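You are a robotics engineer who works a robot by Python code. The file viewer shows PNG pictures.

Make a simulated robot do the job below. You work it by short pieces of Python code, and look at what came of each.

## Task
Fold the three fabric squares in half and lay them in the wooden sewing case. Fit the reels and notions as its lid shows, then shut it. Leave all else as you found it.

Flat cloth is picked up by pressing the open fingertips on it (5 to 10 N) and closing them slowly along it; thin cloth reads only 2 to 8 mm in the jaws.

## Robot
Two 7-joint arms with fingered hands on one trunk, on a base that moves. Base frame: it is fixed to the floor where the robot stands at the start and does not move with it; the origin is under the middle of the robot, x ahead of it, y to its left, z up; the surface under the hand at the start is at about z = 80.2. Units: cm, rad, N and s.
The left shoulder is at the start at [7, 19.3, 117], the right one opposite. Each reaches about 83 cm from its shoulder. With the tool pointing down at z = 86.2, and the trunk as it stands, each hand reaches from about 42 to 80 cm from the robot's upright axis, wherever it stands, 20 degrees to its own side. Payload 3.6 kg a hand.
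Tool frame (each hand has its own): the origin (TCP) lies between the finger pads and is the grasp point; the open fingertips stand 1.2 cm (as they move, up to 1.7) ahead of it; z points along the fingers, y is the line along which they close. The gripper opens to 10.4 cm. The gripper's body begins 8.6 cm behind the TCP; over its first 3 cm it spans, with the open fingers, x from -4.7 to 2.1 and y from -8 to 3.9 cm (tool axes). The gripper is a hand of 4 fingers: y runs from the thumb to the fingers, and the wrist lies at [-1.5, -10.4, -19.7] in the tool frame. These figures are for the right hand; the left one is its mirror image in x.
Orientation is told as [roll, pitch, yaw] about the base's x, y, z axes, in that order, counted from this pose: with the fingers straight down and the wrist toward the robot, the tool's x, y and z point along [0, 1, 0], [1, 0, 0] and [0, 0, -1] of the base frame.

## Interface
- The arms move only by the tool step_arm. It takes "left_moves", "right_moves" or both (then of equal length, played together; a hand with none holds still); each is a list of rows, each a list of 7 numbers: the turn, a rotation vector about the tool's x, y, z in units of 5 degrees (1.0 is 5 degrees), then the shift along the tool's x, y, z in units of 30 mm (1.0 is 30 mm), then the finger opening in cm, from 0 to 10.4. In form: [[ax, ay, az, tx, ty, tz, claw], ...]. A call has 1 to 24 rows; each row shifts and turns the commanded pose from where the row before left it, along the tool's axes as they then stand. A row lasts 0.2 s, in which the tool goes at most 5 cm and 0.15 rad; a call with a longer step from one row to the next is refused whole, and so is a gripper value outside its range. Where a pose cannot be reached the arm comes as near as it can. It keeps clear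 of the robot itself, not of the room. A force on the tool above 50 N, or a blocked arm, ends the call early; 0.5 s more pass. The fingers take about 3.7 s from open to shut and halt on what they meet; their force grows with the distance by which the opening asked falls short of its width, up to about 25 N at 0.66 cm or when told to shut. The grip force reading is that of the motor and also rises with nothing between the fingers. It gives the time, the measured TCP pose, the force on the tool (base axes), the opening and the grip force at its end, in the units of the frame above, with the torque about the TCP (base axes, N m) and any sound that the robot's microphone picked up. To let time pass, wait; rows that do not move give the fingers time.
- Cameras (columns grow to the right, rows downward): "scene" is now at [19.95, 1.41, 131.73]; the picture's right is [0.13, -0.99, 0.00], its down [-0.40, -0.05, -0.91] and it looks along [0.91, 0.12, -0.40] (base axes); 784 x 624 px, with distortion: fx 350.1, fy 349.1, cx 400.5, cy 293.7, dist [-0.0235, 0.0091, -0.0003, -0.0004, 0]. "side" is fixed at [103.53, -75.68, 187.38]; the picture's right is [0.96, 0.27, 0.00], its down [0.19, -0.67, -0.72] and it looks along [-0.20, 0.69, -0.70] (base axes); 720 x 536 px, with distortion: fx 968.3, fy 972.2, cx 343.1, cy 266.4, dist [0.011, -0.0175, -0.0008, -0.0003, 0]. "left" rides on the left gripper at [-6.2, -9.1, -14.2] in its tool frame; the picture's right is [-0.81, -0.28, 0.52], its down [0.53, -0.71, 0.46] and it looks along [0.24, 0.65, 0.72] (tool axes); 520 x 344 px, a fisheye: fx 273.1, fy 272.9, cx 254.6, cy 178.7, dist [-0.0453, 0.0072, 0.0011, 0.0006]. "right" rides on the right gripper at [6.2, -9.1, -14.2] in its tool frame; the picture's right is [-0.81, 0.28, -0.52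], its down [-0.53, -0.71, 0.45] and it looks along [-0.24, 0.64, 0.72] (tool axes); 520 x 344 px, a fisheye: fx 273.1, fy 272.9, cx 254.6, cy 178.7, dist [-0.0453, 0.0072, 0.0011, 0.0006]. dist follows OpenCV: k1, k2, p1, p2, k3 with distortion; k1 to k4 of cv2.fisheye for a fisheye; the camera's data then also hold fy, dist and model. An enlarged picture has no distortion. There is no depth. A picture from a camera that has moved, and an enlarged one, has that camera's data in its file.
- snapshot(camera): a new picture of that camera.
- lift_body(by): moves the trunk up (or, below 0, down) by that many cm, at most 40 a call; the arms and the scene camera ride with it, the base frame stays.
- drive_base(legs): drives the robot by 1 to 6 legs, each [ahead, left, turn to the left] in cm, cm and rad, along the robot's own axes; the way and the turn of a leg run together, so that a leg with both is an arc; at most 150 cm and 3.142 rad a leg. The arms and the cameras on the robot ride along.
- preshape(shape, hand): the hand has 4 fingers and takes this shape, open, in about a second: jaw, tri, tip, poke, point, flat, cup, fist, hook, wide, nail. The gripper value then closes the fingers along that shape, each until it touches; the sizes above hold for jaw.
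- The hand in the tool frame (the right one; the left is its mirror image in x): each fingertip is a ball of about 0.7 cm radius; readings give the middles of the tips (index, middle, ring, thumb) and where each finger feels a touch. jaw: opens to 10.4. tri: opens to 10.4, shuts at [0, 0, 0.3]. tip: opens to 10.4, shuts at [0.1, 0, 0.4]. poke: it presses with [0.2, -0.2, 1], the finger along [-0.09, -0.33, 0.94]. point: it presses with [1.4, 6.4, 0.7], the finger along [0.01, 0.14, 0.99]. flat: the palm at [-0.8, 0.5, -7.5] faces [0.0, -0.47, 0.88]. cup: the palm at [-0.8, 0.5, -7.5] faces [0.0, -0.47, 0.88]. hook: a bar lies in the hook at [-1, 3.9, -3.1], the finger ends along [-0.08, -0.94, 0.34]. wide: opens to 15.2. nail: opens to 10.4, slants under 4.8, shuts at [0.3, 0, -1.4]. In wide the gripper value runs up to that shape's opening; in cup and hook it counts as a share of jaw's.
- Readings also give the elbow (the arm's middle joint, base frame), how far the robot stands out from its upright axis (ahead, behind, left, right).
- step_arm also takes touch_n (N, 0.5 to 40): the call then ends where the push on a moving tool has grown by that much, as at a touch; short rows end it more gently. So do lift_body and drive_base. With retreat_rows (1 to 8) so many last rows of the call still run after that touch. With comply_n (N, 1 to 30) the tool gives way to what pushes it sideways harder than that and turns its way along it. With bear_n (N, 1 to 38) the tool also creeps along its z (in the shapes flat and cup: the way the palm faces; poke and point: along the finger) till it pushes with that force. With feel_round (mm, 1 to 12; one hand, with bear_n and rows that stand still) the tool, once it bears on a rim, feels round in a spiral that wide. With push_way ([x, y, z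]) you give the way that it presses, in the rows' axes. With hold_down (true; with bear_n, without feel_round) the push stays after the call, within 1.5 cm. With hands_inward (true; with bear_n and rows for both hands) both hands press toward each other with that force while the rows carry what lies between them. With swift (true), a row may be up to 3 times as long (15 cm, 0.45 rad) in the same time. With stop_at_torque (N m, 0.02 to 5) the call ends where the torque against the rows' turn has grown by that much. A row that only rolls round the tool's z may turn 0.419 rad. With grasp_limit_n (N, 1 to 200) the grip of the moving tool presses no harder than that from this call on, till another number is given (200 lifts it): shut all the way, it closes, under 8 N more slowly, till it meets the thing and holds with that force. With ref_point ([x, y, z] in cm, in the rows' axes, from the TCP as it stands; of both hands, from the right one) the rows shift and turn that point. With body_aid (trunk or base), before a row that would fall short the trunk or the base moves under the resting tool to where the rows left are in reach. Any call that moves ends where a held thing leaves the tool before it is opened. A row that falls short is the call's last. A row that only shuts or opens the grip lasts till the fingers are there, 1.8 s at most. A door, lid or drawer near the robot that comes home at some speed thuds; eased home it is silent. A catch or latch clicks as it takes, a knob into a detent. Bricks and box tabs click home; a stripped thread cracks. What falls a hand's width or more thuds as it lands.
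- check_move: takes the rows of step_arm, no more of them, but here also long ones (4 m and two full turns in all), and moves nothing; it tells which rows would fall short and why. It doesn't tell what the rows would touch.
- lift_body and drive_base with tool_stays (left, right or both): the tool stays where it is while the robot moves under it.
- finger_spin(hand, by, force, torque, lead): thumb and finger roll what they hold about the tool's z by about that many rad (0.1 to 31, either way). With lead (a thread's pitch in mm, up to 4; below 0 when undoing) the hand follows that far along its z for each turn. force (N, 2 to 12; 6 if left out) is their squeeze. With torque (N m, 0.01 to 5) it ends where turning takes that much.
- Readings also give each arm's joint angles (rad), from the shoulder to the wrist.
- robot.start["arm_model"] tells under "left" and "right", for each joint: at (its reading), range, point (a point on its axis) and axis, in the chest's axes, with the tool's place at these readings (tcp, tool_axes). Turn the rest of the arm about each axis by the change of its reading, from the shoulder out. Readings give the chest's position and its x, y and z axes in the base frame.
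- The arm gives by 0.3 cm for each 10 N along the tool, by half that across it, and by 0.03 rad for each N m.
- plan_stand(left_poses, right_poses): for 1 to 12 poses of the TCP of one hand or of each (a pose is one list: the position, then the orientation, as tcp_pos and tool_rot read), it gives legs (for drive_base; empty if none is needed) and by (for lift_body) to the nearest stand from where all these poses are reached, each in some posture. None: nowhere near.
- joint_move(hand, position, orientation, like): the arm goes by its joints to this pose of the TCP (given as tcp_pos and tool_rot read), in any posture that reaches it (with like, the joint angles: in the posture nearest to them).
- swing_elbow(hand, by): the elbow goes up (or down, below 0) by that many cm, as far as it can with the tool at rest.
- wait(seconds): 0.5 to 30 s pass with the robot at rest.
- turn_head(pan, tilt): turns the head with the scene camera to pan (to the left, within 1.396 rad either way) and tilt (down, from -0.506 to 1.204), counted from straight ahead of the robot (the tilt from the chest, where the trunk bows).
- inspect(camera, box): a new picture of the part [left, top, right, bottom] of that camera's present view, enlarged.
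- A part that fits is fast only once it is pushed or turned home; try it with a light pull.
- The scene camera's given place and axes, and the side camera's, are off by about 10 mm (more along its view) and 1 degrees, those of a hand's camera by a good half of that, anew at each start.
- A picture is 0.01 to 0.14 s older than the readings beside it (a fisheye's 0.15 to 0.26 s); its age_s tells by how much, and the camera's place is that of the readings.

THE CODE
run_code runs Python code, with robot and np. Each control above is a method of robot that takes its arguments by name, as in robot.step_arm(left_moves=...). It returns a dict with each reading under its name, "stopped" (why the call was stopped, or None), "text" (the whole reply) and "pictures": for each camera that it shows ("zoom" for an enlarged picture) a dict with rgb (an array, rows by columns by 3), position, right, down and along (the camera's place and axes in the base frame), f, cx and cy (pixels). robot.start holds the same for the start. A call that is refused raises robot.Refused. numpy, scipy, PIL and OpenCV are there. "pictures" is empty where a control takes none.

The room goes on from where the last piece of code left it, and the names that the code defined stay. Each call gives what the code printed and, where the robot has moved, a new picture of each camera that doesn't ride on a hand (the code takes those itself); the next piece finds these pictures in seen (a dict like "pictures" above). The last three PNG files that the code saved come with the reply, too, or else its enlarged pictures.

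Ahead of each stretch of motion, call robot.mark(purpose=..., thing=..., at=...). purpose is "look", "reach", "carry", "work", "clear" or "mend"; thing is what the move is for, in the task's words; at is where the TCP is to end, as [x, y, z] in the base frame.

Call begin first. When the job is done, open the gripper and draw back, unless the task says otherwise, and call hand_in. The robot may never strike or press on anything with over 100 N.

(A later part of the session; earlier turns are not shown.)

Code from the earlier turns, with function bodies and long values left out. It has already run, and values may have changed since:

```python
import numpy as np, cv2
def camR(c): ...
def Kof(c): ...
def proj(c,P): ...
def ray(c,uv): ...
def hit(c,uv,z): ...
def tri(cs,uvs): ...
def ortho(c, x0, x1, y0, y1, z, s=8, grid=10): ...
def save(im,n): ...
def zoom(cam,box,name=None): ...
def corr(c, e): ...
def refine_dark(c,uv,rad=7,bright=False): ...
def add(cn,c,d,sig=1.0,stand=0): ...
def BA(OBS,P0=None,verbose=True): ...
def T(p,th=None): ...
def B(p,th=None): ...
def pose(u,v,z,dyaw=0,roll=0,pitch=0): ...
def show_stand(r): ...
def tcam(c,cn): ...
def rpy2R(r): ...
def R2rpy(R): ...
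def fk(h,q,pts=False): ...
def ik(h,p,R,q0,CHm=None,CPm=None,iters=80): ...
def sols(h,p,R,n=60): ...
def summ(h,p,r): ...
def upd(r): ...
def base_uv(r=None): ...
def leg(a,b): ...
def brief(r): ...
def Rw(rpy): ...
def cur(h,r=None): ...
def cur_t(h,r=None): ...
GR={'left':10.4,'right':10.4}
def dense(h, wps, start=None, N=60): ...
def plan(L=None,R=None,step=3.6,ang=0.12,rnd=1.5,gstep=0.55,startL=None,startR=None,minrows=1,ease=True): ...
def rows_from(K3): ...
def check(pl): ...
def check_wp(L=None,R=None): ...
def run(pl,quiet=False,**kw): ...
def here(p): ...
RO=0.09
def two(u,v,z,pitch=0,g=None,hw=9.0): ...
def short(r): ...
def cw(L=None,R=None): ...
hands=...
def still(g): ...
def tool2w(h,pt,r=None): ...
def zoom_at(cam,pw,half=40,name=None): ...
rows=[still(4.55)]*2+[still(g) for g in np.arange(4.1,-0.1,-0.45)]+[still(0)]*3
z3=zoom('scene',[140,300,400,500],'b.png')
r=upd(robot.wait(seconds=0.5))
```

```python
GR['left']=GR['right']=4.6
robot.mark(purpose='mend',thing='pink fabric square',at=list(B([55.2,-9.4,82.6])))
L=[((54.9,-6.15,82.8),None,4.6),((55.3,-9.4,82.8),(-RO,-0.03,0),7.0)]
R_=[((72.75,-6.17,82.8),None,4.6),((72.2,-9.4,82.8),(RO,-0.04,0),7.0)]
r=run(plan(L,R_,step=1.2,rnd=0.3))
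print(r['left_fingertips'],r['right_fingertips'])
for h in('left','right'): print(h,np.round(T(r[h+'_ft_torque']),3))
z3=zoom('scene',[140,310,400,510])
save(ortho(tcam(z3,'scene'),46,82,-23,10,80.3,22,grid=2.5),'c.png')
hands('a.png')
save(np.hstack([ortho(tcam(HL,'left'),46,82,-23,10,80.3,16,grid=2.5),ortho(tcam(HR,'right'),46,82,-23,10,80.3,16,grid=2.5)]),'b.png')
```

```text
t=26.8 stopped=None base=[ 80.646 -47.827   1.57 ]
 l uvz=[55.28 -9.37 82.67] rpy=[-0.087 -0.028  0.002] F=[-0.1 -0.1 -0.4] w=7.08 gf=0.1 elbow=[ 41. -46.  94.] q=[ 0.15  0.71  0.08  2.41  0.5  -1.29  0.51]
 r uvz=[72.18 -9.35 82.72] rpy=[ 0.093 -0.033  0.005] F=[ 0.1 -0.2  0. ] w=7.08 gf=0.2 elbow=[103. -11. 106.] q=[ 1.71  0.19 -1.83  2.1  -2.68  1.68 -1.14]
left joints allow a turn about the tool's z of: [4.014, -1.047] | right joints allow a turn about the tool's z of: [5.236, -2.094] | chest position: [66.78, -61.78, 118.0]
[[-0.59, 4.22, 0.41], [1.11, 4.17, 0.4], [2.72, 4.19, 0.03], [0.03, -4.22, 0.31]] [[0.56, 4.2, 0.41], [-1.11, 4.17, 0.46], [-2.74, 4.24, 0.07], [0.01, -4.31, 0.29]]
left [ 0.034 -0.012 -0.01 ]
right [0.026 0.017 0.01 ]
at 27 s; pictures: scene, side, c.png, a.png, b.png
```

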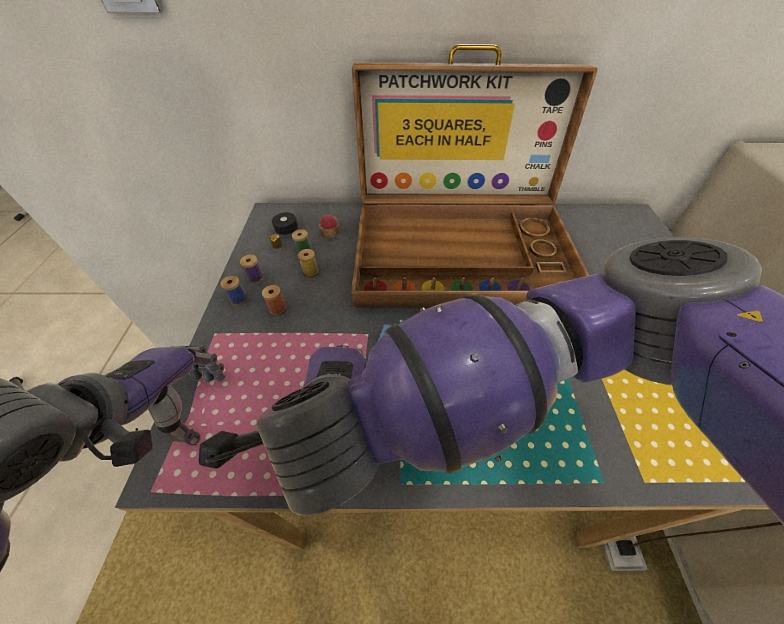

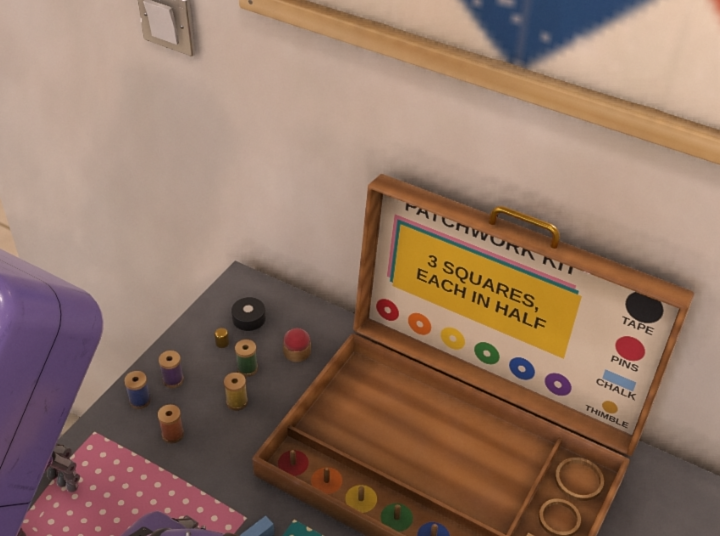

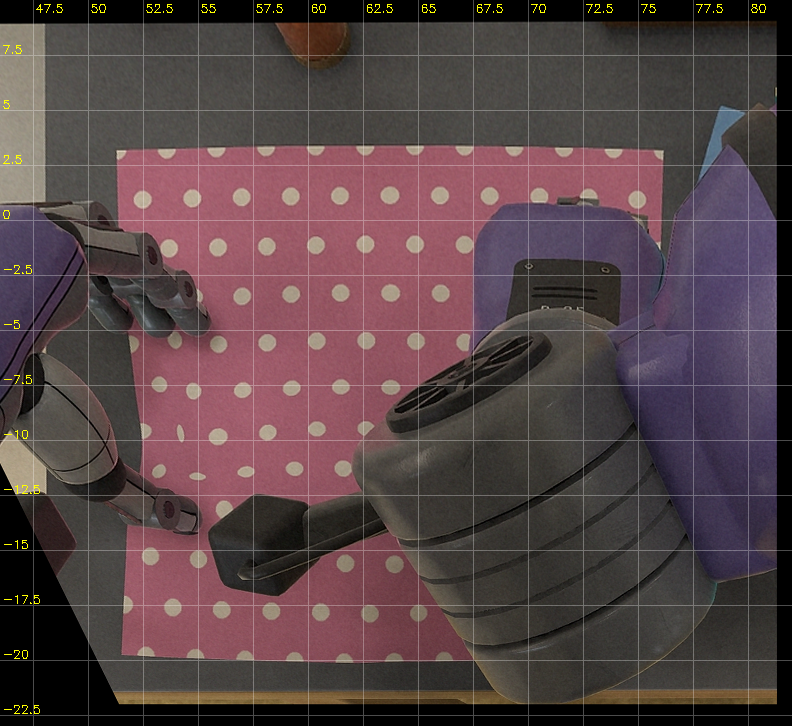

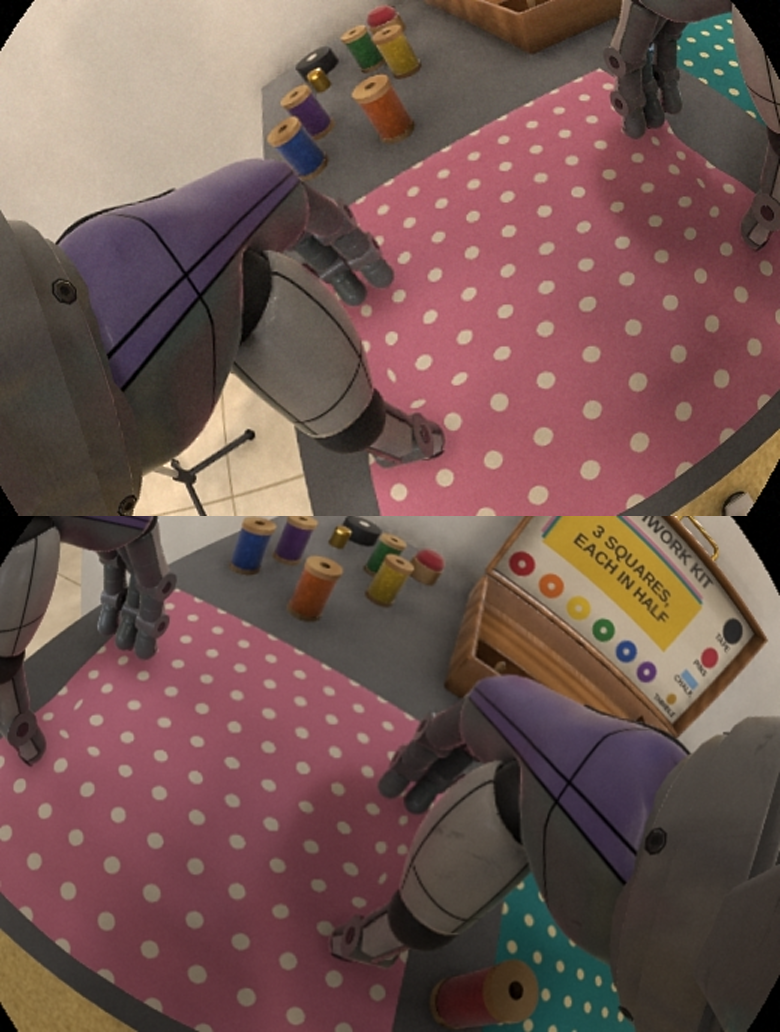

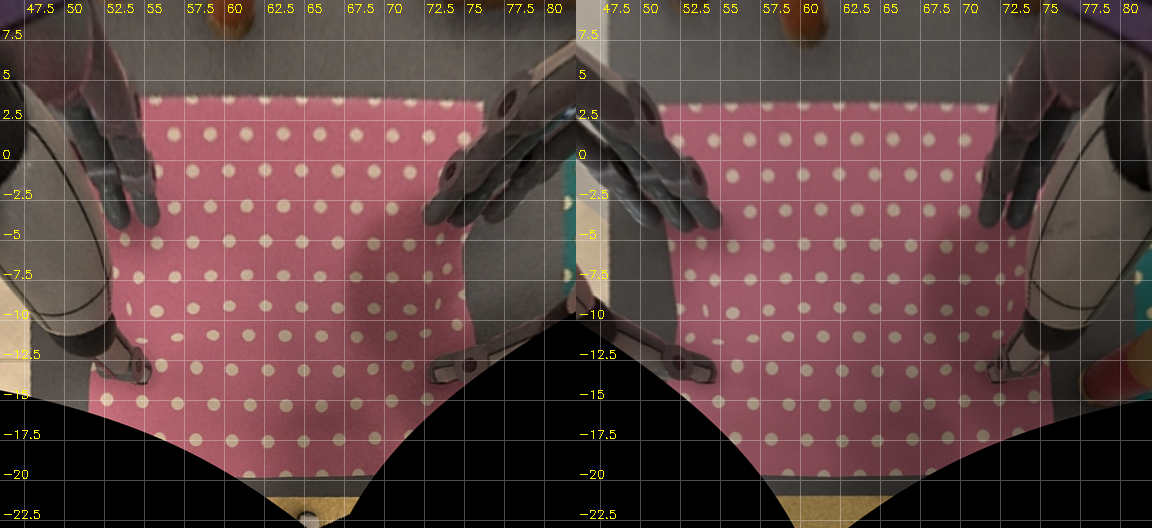

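```python
robot.mark(purpose='work',thing='pink fabric square',at=list(B([55.3,-9.3,81.4])))
L=[((55.3,-9.3,81.65),(-RO,-0.03,0),7.0)]; R_=[((72.2,-9.3,81.6),(RO,-0.037,0),7.0)]
pl=plan(L,R_,step=0.55,rnd=0,ease=False)
for h in pl[0]: pl[0][h]+=[still(7.0)]*4
r=run(pl,bear_n=8)
for h in('left','right'): print(h,np.round(T(r[h+'_ft_torque']),3))
```

```text
t=28.4 stopped=None base=[ 80.646 -47.827   1.57 ]
 l uvz=[55.35 -9.3  81.51] rpy=[-0.091 -0.024 -0.002] F=[-0.6 -0.1  6.8] w=6.90 gf=0.1 elbow=[ 41. -46.  94.] q=[ 0.14  0.7   0.06  2.38  0.49 -1.25  0.5 ]
 r uvz=[72.08 -9.25 81.47] rpy=[ 0.087 -0.033 -0.004] F=[0.6 0.4 7.1] w=6.90 gf=0.1 elbow=[102. -12. 105.] q=[ 1.7   0.18 -1.85  2.07 -2.7   1.66 -1.13]
left_mean force: [-0.11, 1.06, 11.01] | left_touch: [-, [1.43, 4.21, 1.22], -, -] | right_mean force: [0.93, 0.65, 10.82] | left joints allow a turn about the tool's z of: [4.014, -1.047] | right joints allow a turn about the tool's z of: [5.236, -2.094] | chest position: [66.79, -61.84, 118.0]
left [-0.289  0.036 -0.04 ]
right [-0.298 -0.007  0.03 ]
at 28 s; pictures: scene, side
```

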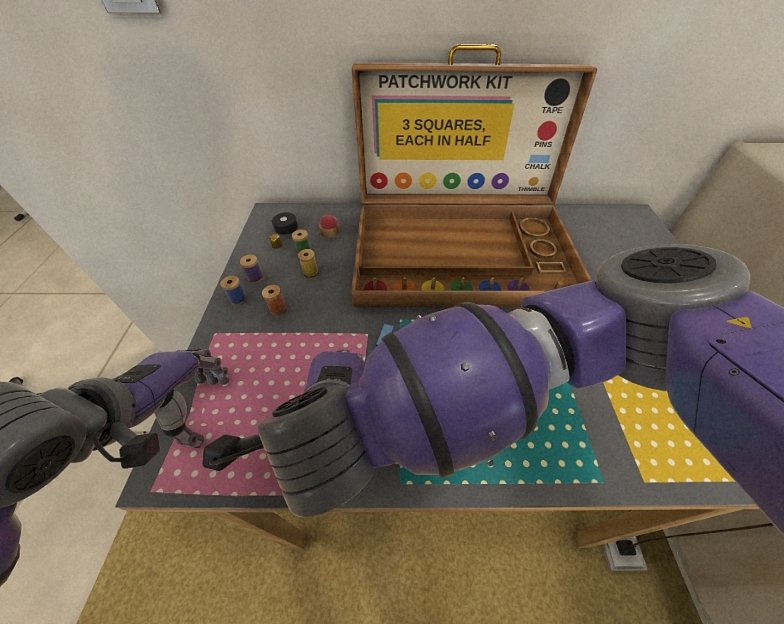

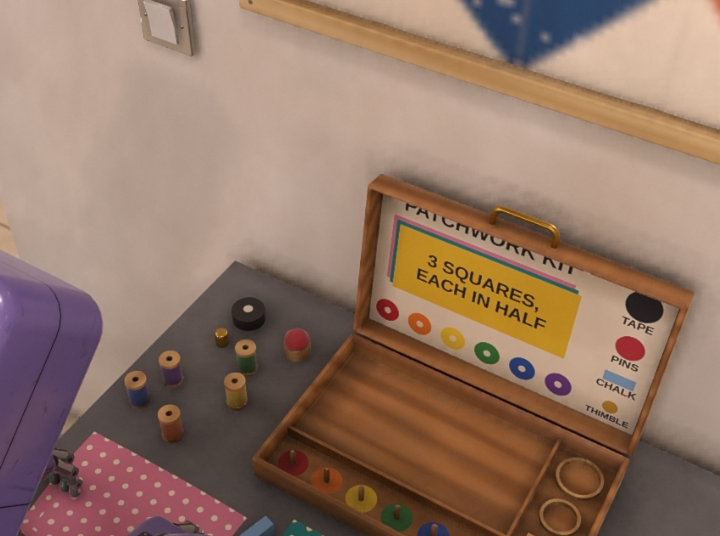

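```python
rows=[still(0)]*4
r=upd(robot.step_arm(left_moves=rows,right_moves=rows,bear_n=7)); GR['left']=GR['right']=0; brief(r); print(r['left_fingertips'],r['right_fingertips'])
for h in('left','right'): print(h,np.round(T(r[h+'_ft_torque']),3))
```

```text
t=32.8 stopped=stopped in row 1 (left hand): the held thing left the tool; the commanded pose is now the measured one base=[ 80.644 -47.817   1.57 ]
 l uvz=[55.37 -9.31 81.3 ] rpy=[-0.092 -0.031  0.   ] F=[ 0.1 -0.2  0.9] w=0.00 gf=25.2 elbow=[ 41. -46.  94.] q=[ 0.13  0.7   0.06  2.38  0.48 -1.24  0.5 ]
 r uvz=[72.11 -9.29 81.47] rpy=[ 0.087 -0.038 -0.003] F=[ 0.1 -0.3 -0.2] w=0.00 gf=25.1 elbow=[102. -12. 105.] q=[ 1.7   0.18 -1.86  2.07 -2.71  1.67 -1.13]
left_touch: [-, -, [3.15, -0.47, 0.78], -] | left joints allow a turn about the tool's z of: [4.014, -1.047] | right joints allow a turn about the tool's z of: [5.236, -2.094] | chest position: [66.79, -61.77, 117.99] | stopped in row 1 (left hand): the held thing left the tool; the commanded pose is now the measured one
[[-0.54, -0.64, 0.14], [1.08, -0.67, 0.1], [2.7, -0.16, 0.03], [0.1, -1.29, -0.03]] [[0.59, 0.13, 0.41], [-1.03, -0.13, 0.29], [-2.68, -0.14, 0.01], [-0.16, -0.41, 0.2]]
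left [0.009 0.044 0.01 ]
right [0.058 0.016 0.01 ]
at 33 s; pictures: scene, side
```

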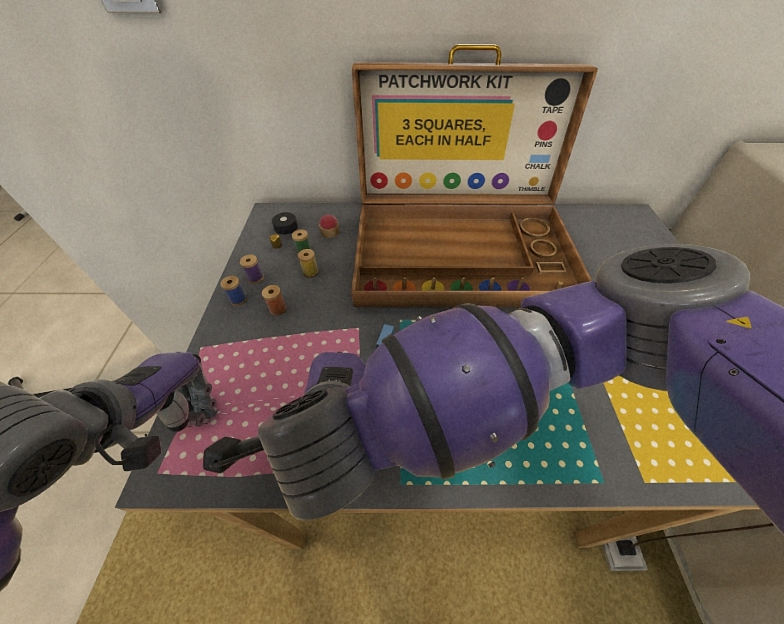

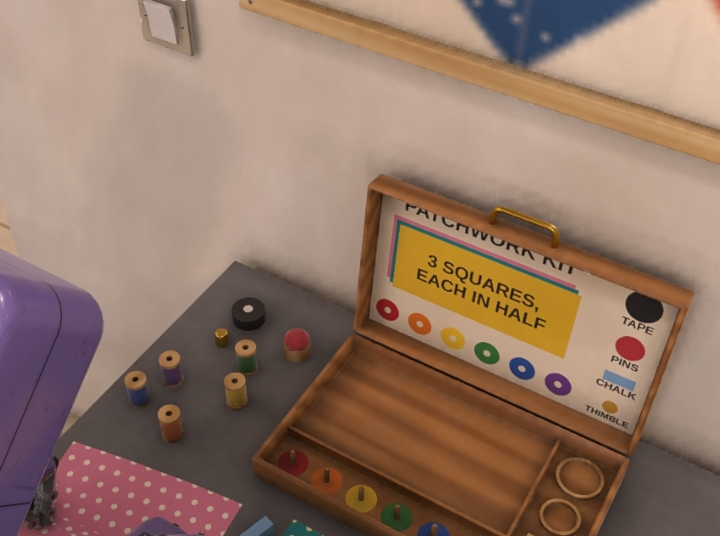

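```python
z3=zoom('scene',[140,310,400,510])
save(ortho(tcam(z3,'scene'),46,82,-23,10,80.3,22,grid=2.5),'c.png')
hands('a.png')
z1=zoom_at('right',tool2w('left',[0,0,0]),60); z2=zoom_at('left',tool2w('right',[0,0,0]),60)
save(np.hstack([z1['rgb'],z2['rgb']]),'b.png')
```

```text
at 33 s; pictures: c.png, a.png, b.png
```

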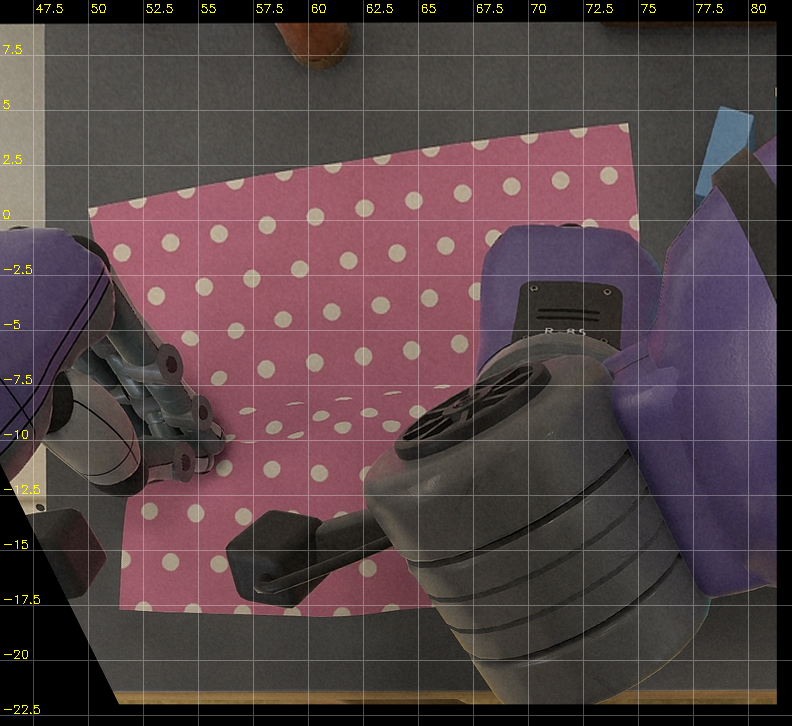

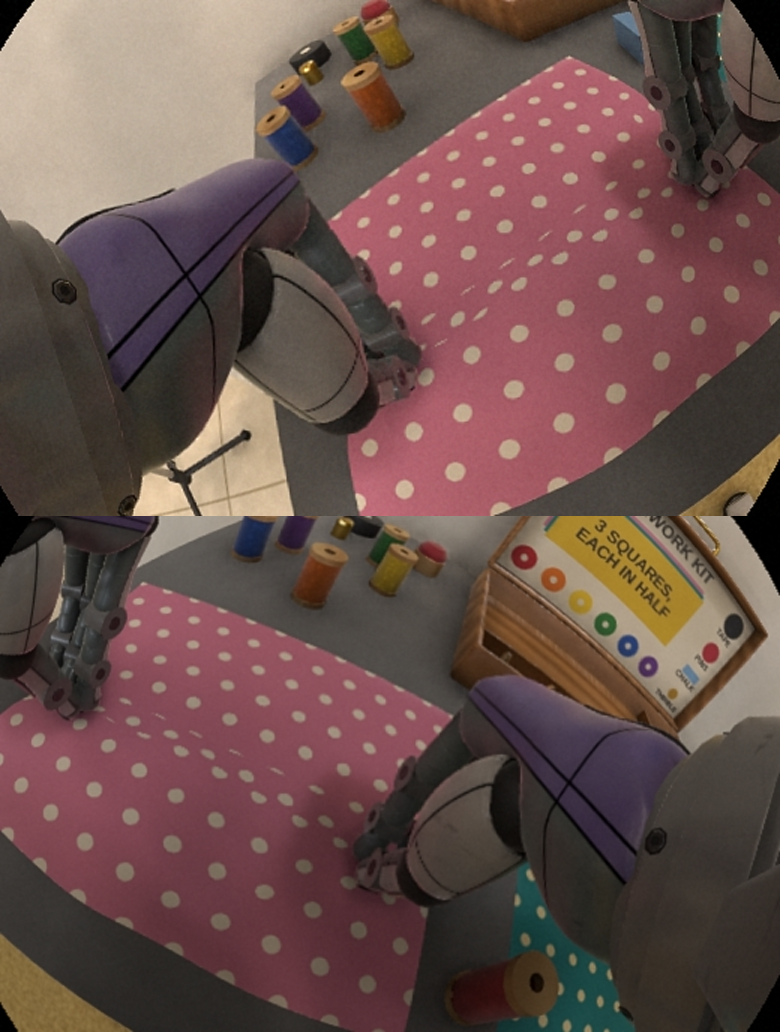

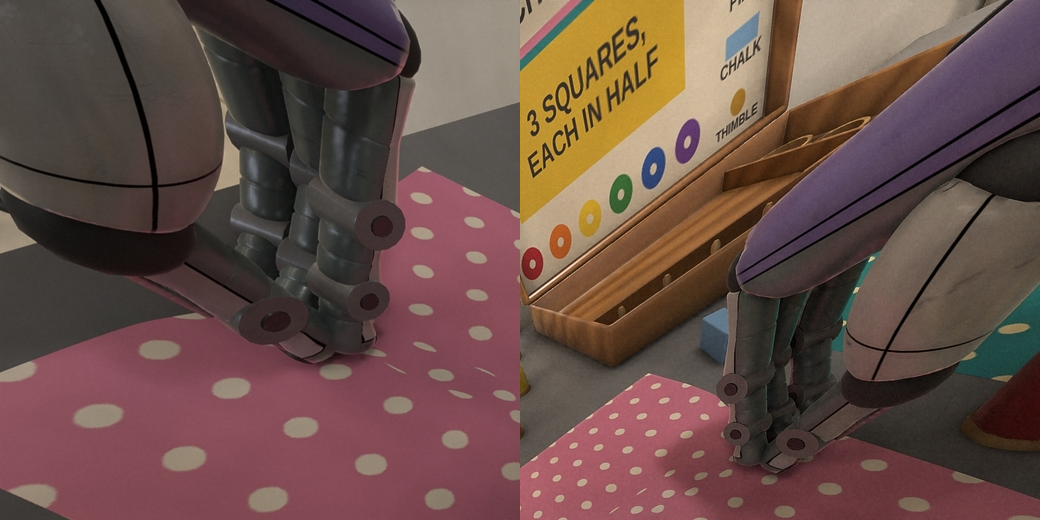

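```python
robot.mark(purpose='work',thing='pink fabric square',at=list(B([55.3,-9.0,85.5])))
L=[((55.35,-9.0,85.5),None,0)]; R_=[((72.1,-9.0,85.5),None,0)]
r=run(plan(L,R_,step=1.0,rnd=0)); print(r['left_fingertips'],r['right_fingertips'])
hands('a.png')
z1=zoom_at('right',tool2w('left',[0,0,1]),80); z2=zoom_at('left',tool2w('right',[0,0,1]),80)
save(np.hstack([z1['rgb'],z2['rgb']]),'b.png')
```

```text
t=34.5 stopped=None base=[ 80.646 -47.827   1.57 ]
 l uvz=[55.31 -8.99 85.5 ] rpy=[-0.094 -0.031  0.   ] F=[ 0.2 -0.  -0.5] w=0.49 gf=0.1 elbow=[ 40. -44.  94.] q=[ 0.21  0.74  0.11  2.45  0.57 -1.37  0.54]
 r uvz=[72.07 -9.01 85.49] rpy=[ 0.087 -0.04  -0.003] F=[ 0.2 -0.1 -0.3] w=0.00 gf=3.2 elbow=[103. -11. 107.] q=[ 1.76  0.18 -1.78  2.13 -2.62  1.72 -1.15]
left joints allow a turn about the tool's z of: [4.014, -0.873] | right joints allow a turn about the tool's z of: [5.236, -1.745] | chest position: [66.78, -61.78, 118.0]
[[-0.6, 0.41, 0.37], [1.09, 0.27, 0.36], [2.77, 0.41, 0.06], [0.06, -1.62, 0.22]] [[0.71, 0.28, 0.4], [-1.04, 0.32, 0.42], [-2.71, 0.32, 0.03], [-0.05, -0.69, 0.16]]
at 34 s; pictures: scene, side, a.png, b.png
```

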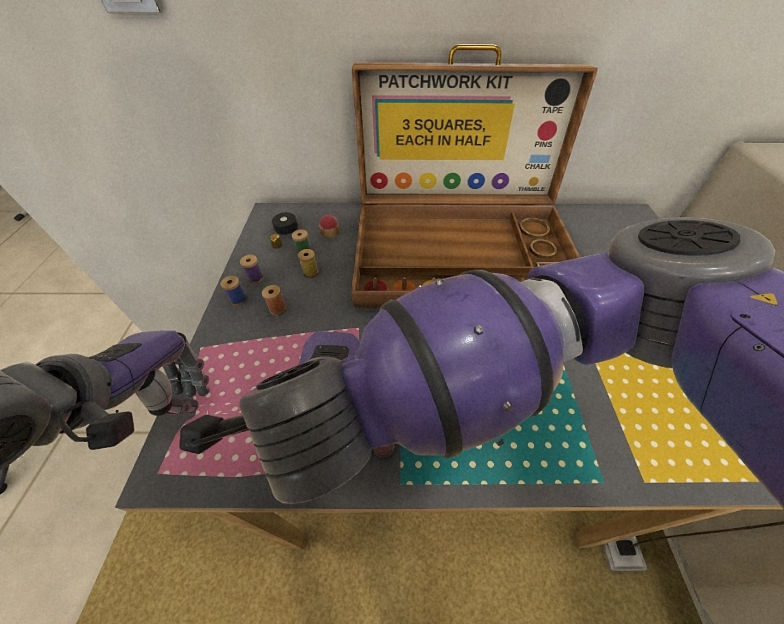

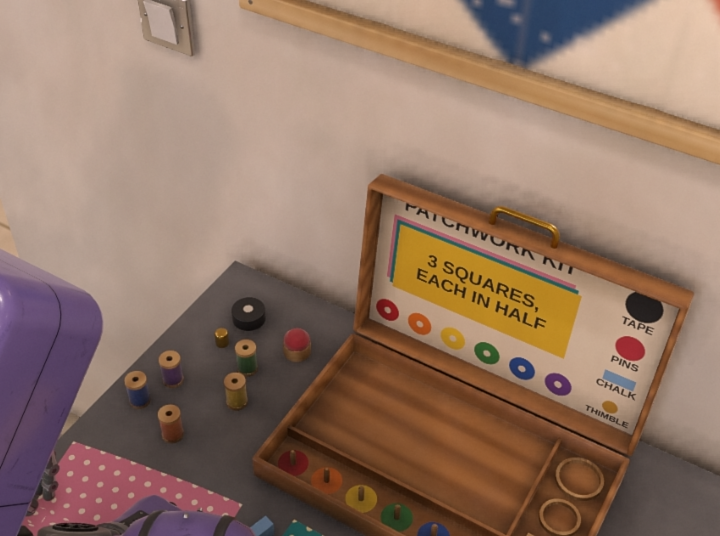

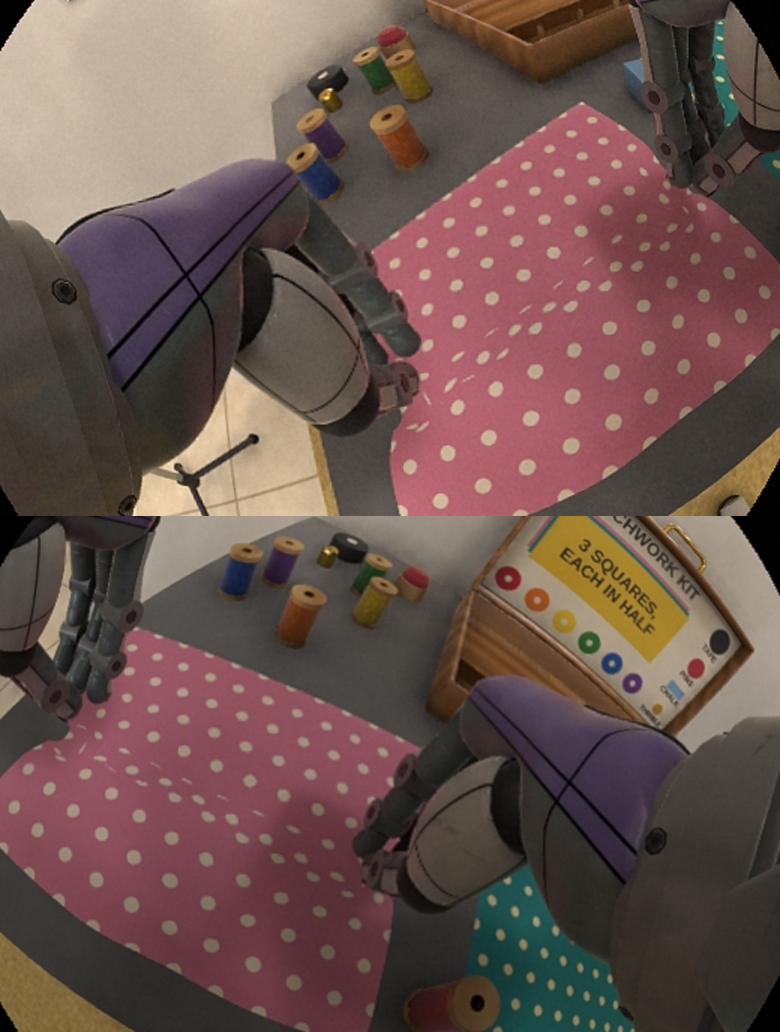

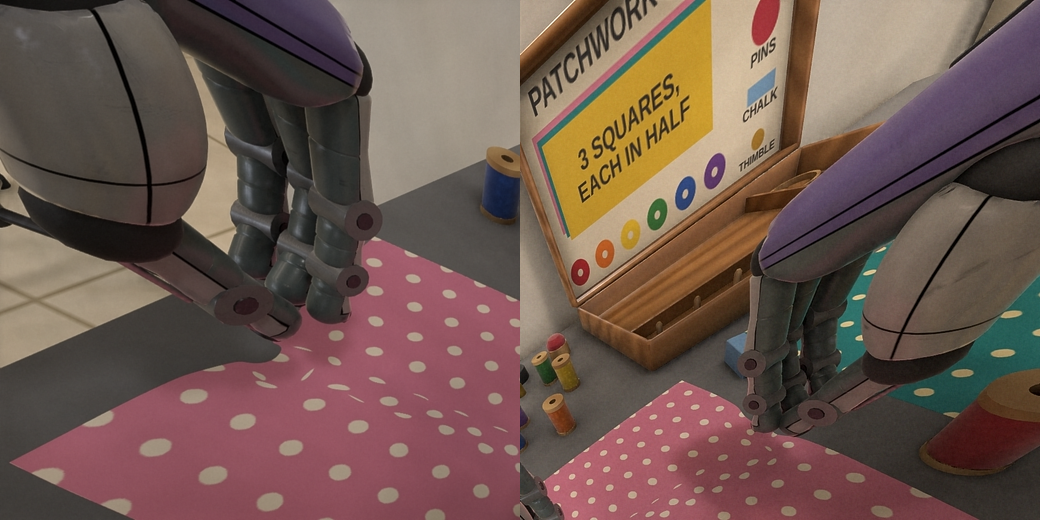

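```python
def handortho(n,u0,u1,v0,v1,z=80.35,s=16):
    global HL,HR
    HL=robot.snapshot(camera='left')['pictures']['left']; HR=robot.snapshot(camera='right')['pictures']['right']
    save(np.hstack([ortho(tcam(HL,'left'),u0,u1,v0,v1,z,s,grid=2.5),ortho(tcam(HR,'right'),u0,u1,v0,v1,z,s,grid=2.5)]),n)
handortho('a.png',47,80,-22,7,s=20)
z1=zoom_at('left',B([57,-9,80.3]),45,'b.png'); z2=zoom_at('right',B([58,-9,80.3]),45,'c.png')
```

```text
at 34 s; pictures: a.png, b.png, c.png
```

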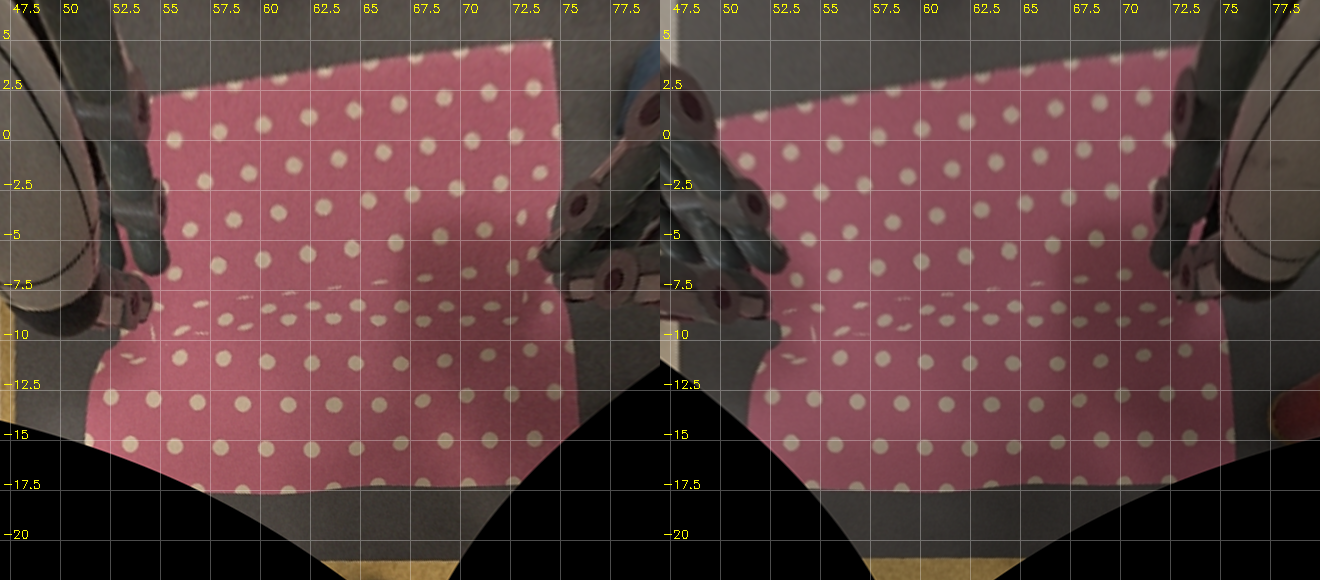

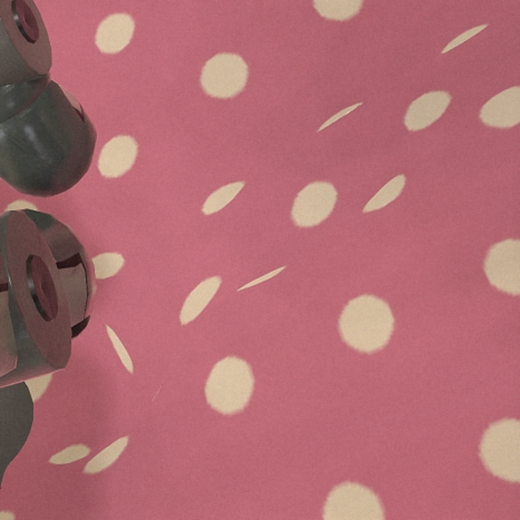

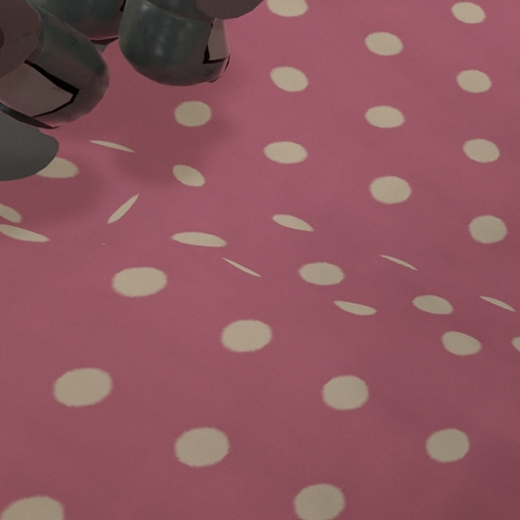

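```python
robot.mark(purpose='mend',thing='pink fabric square',at=list(B([56.5,-8.5,81.4])))
GR['left']=0.5
L=[((56.5,-8.5,82.6),(0,-0.02,-0.15),2.8),((56.5,-8.5,81.65),None,2.8)]
r=run(plan(L,None,step=1.0,rnd=0.3,gstep=0.5),quiet=True)
r=upd(robot.step_arm(left_moves=[still(2.8)]*5,bear_n=9)); brief(r); print(r['left_fingertips'],np.round(T(r['left_ft_torque']),3))
z1=zoom_at('right',tool2w('left',[0,0,0]),40,'a.png')
```

```text
t=38.0 stopped=None base=[ 80.646 -47.827   1.57 ]
 l uvz=[56.47 -8.49 81.5 ] rpy=[ 0.002 -0.016 -0.153] F=[-0.8 -0.6  8.4] w=2.67 gf=0.0 elbow=[ 40. -44.  94.] q=[ 0.24  0.76 -0.05  2.37  0.49 -1.27  0.41]
 r uvz=[72.1 -9.1 85.5] rpy=[ 0.087 -0.04  -0.003] F=[ 0.1 -0.2 -0.4] w=0.00 gf=2.7 elbow=[103. -11. 107.] q=[ 1.76  0.18 -1.78  2.13 -2.62  1.73 -1.15]
left_mean force: [-0.64, -0.62, 8.66] | left_touch: [-, -, -, [-0.23, -2.48, 1.21]] | right_mean force: [0.1, -0.22, -0.29] | left joints allow a turn about the tool's z of: [4.014, -0.873] | chest position: [66.78, -61.82, 118.01]
[[-0.51, 2.06, 0.34], [1.09, 2.11, 0.42], [2.73, 2.08, -0.03], [0.03, -2.04, 0.35]] [-0.168  0.048 -0.01 ]
at 38 s; pictures: scene, side, a.png
```

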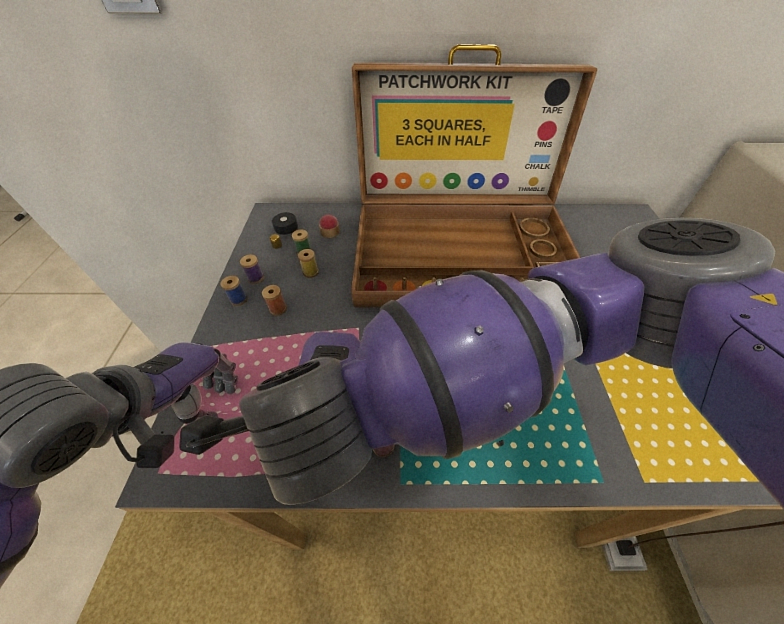

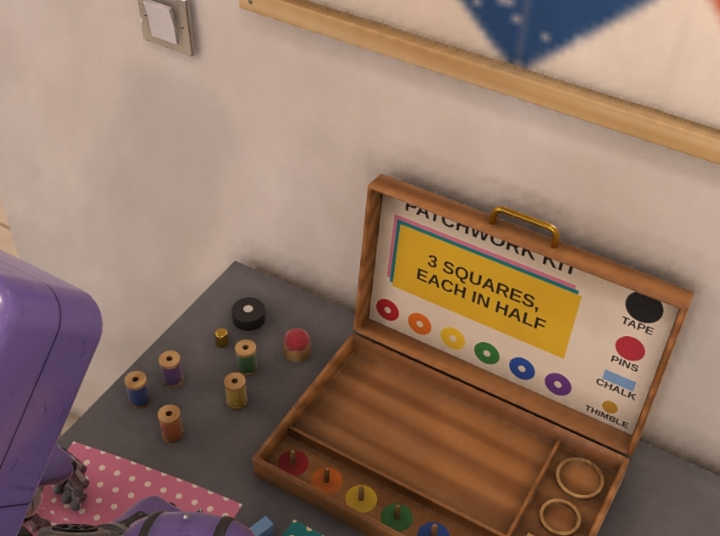

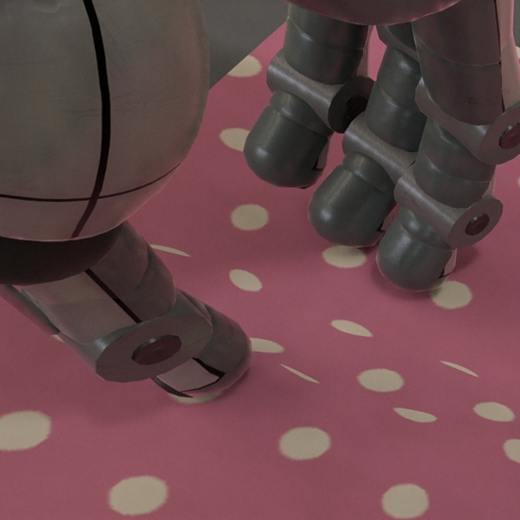

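```python
a=0.025/np.radians(5)
# positive pitch about base-left axis = tool +x
rows=[[a,0,0,0,0,0,2.8],still(2.8),still(2.8)]
r=upd(robot.step_arm(left_moves=rows,bear_n=9)); brief(r); print(np.round(T(r['left_ft_torque']),3))
r=upd(robot.step_arm(left_moves=[still(0)]*4,bear_n=9,grasp_limit_n=7)); GR['left']=0; brief(r); print(r['left_fingertips'],np.round(T(r['left_ft_torque']),3))
z1=zoom_at('right',tool2w('left',[0,0,0]),40,'a.png')
z1=zoom_at('left',tool2w('left',[0,0,0]),40,'b.png')
```

```text
t=38.9 stopped=None base=[ 80.646 -47.827   1.57 ]
 l uvz=[56.45 -8.4  81.49] rpy=[ 0.    -0.002 -0.155] F=[0.1 0.3 7.7] w=2.75 gf=0.1 elbow=[ 40. -43.  94.] q=[ 0.26  0.76 -0.06  2.36  0.5  -1.29  0.41]
 r uvz=[72.11 -9.1  85.51] rpy=[ 0.087 -0.04  -0.003] F=[-0.  -0.2 -0.4] w=0.00 gf=3.0 elbow=[103. -11. 107.] q=[ 1.76  0.18 -1.78  2.13 -2.62  1.73 -1.15]
left_mean force: [-0.06, 0.37, 7.85] | left_touch: [-, -, -, [-0.38, -2.57, 1.23]] | right_mean force: [0.06, -0.22, -0.3] | left joints allow a turn about the tool's z of: [4.014, -0.873] | chest position: [66.79, -61.83, 118.01]
[ 0.073 -0.001  0.01 ]
t=41.5 stopped=None base=[ 80.646 -47.827   1.57 ]
 l uvz=[56.52 -8.38 81.39] rpy=[ 0.002 -0.003 -0.155] F=[0.2 1.1 8.8] w=0.00 gf=7.2 elbow=[ 40. -43.  94.] q=[ 0.26  0.76 -0.06  2.36  0.5  -1.29  0.41]
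 r uvz=[72.11 -9.1  85.52] rpy=[ 0.087 -0.04  -0.003] F=[ 0.1 -0.2 -0.1] w=0.00 gf=3.0 elbow=[103. -11. 107.] q=[ 1.76  0.18 -1.78  2.13 -2.62  1.73 -1.15]
left_mean force: [1.13, 1.2, 6.75] | right_mean force: [0.08, -0.22, -0.18] | left joints allow a turn about the tool's z of: [4.014, -0.873] | chest position: [66.8, -61.83, 118.01]
[[-0.69, 1.34, 0.35], [1.08, -0.18, 0.28], [2.69, 0.06, 0.06], [-0.06, 0.15, 0.18]] [ 0.09  -0.028 -0.02 ]
at 41 s; pictures: scene, side, a.png, b.png
```

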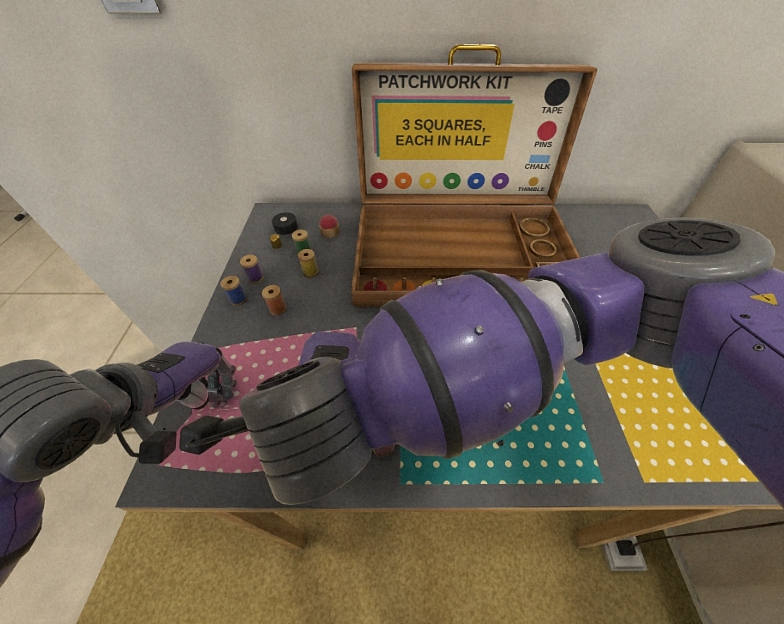

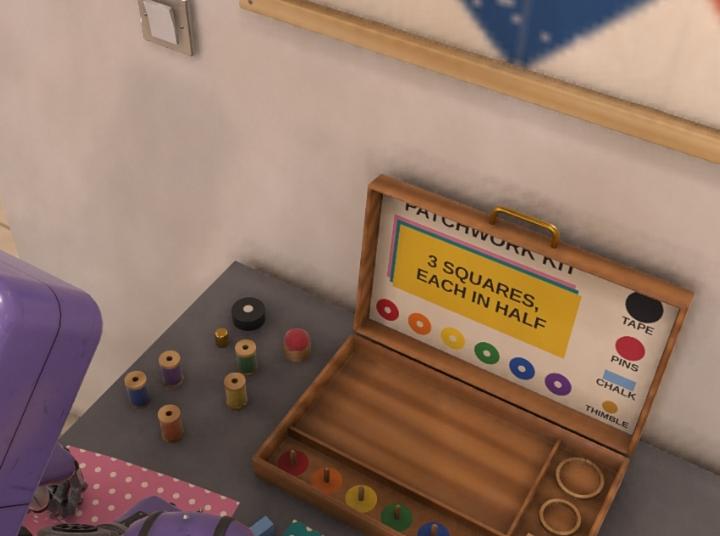

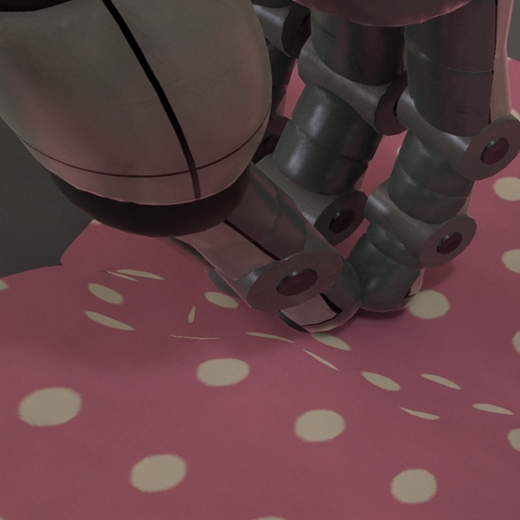

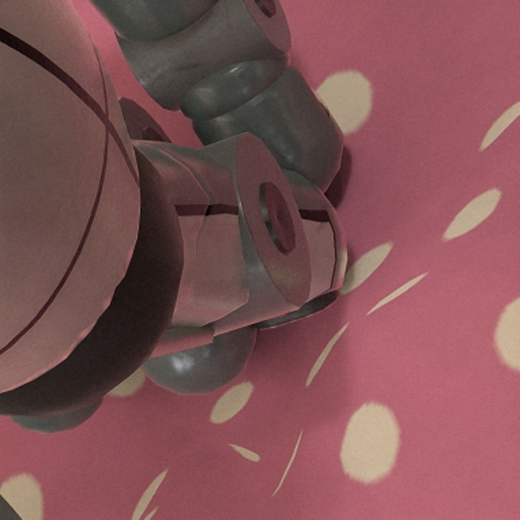

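```python
robot.mark(purpose='work',thing='pink fabric square',at=list(B([56.5,-8.4,83.8])))
r=run(plan([((56.5,-8.4,83.8),None,0)],None,step=0.5,rnd=0)); print(r['left_fingertips'])
z1=zoom_at('right',tool2w('left',[0,0,1]),50,'a.png')
handortho('b.png',47,80,-22,7,s=20)
```

```text
t=43.3 stopped=None base=[ 80.646 -47.827   1.57 ]
 l uvz=[56.5  -8.5  83.38] rpy=[ 0.     0.005 -0.154] F=[ 0.1 -0.2 -0.2] w=0.00 gf=2.5 elbow=[ 39. -42.  95.] q=[ 0.29  0.78 -0.04  2.4   0.55 -1.36  0.43]
 r uvz=[72.09 -9.07 85.5 ] rpy=[ 0.087 -0.04  -0.003] F=[ 0.1 -0.7 -0.3] w=0.00 gf=2.6 elbow=[103. -11. 107.] q=[ 1.76  0.18 -1.78  2.13 -2.62  1.73 -1.15]
left joints allow a turn about the tool's z of: [4.014, -0.873] | chest position: [66.78, -61.78, 118.0]
[[-0.62, 1.29, 0.43], [1.11, 0.09, 0.33], [2.68, 0.3, 0.09], [-0.23, 0.09, 0.16]]
at 43 s; pictures: scene, side, a.png, b.png
```

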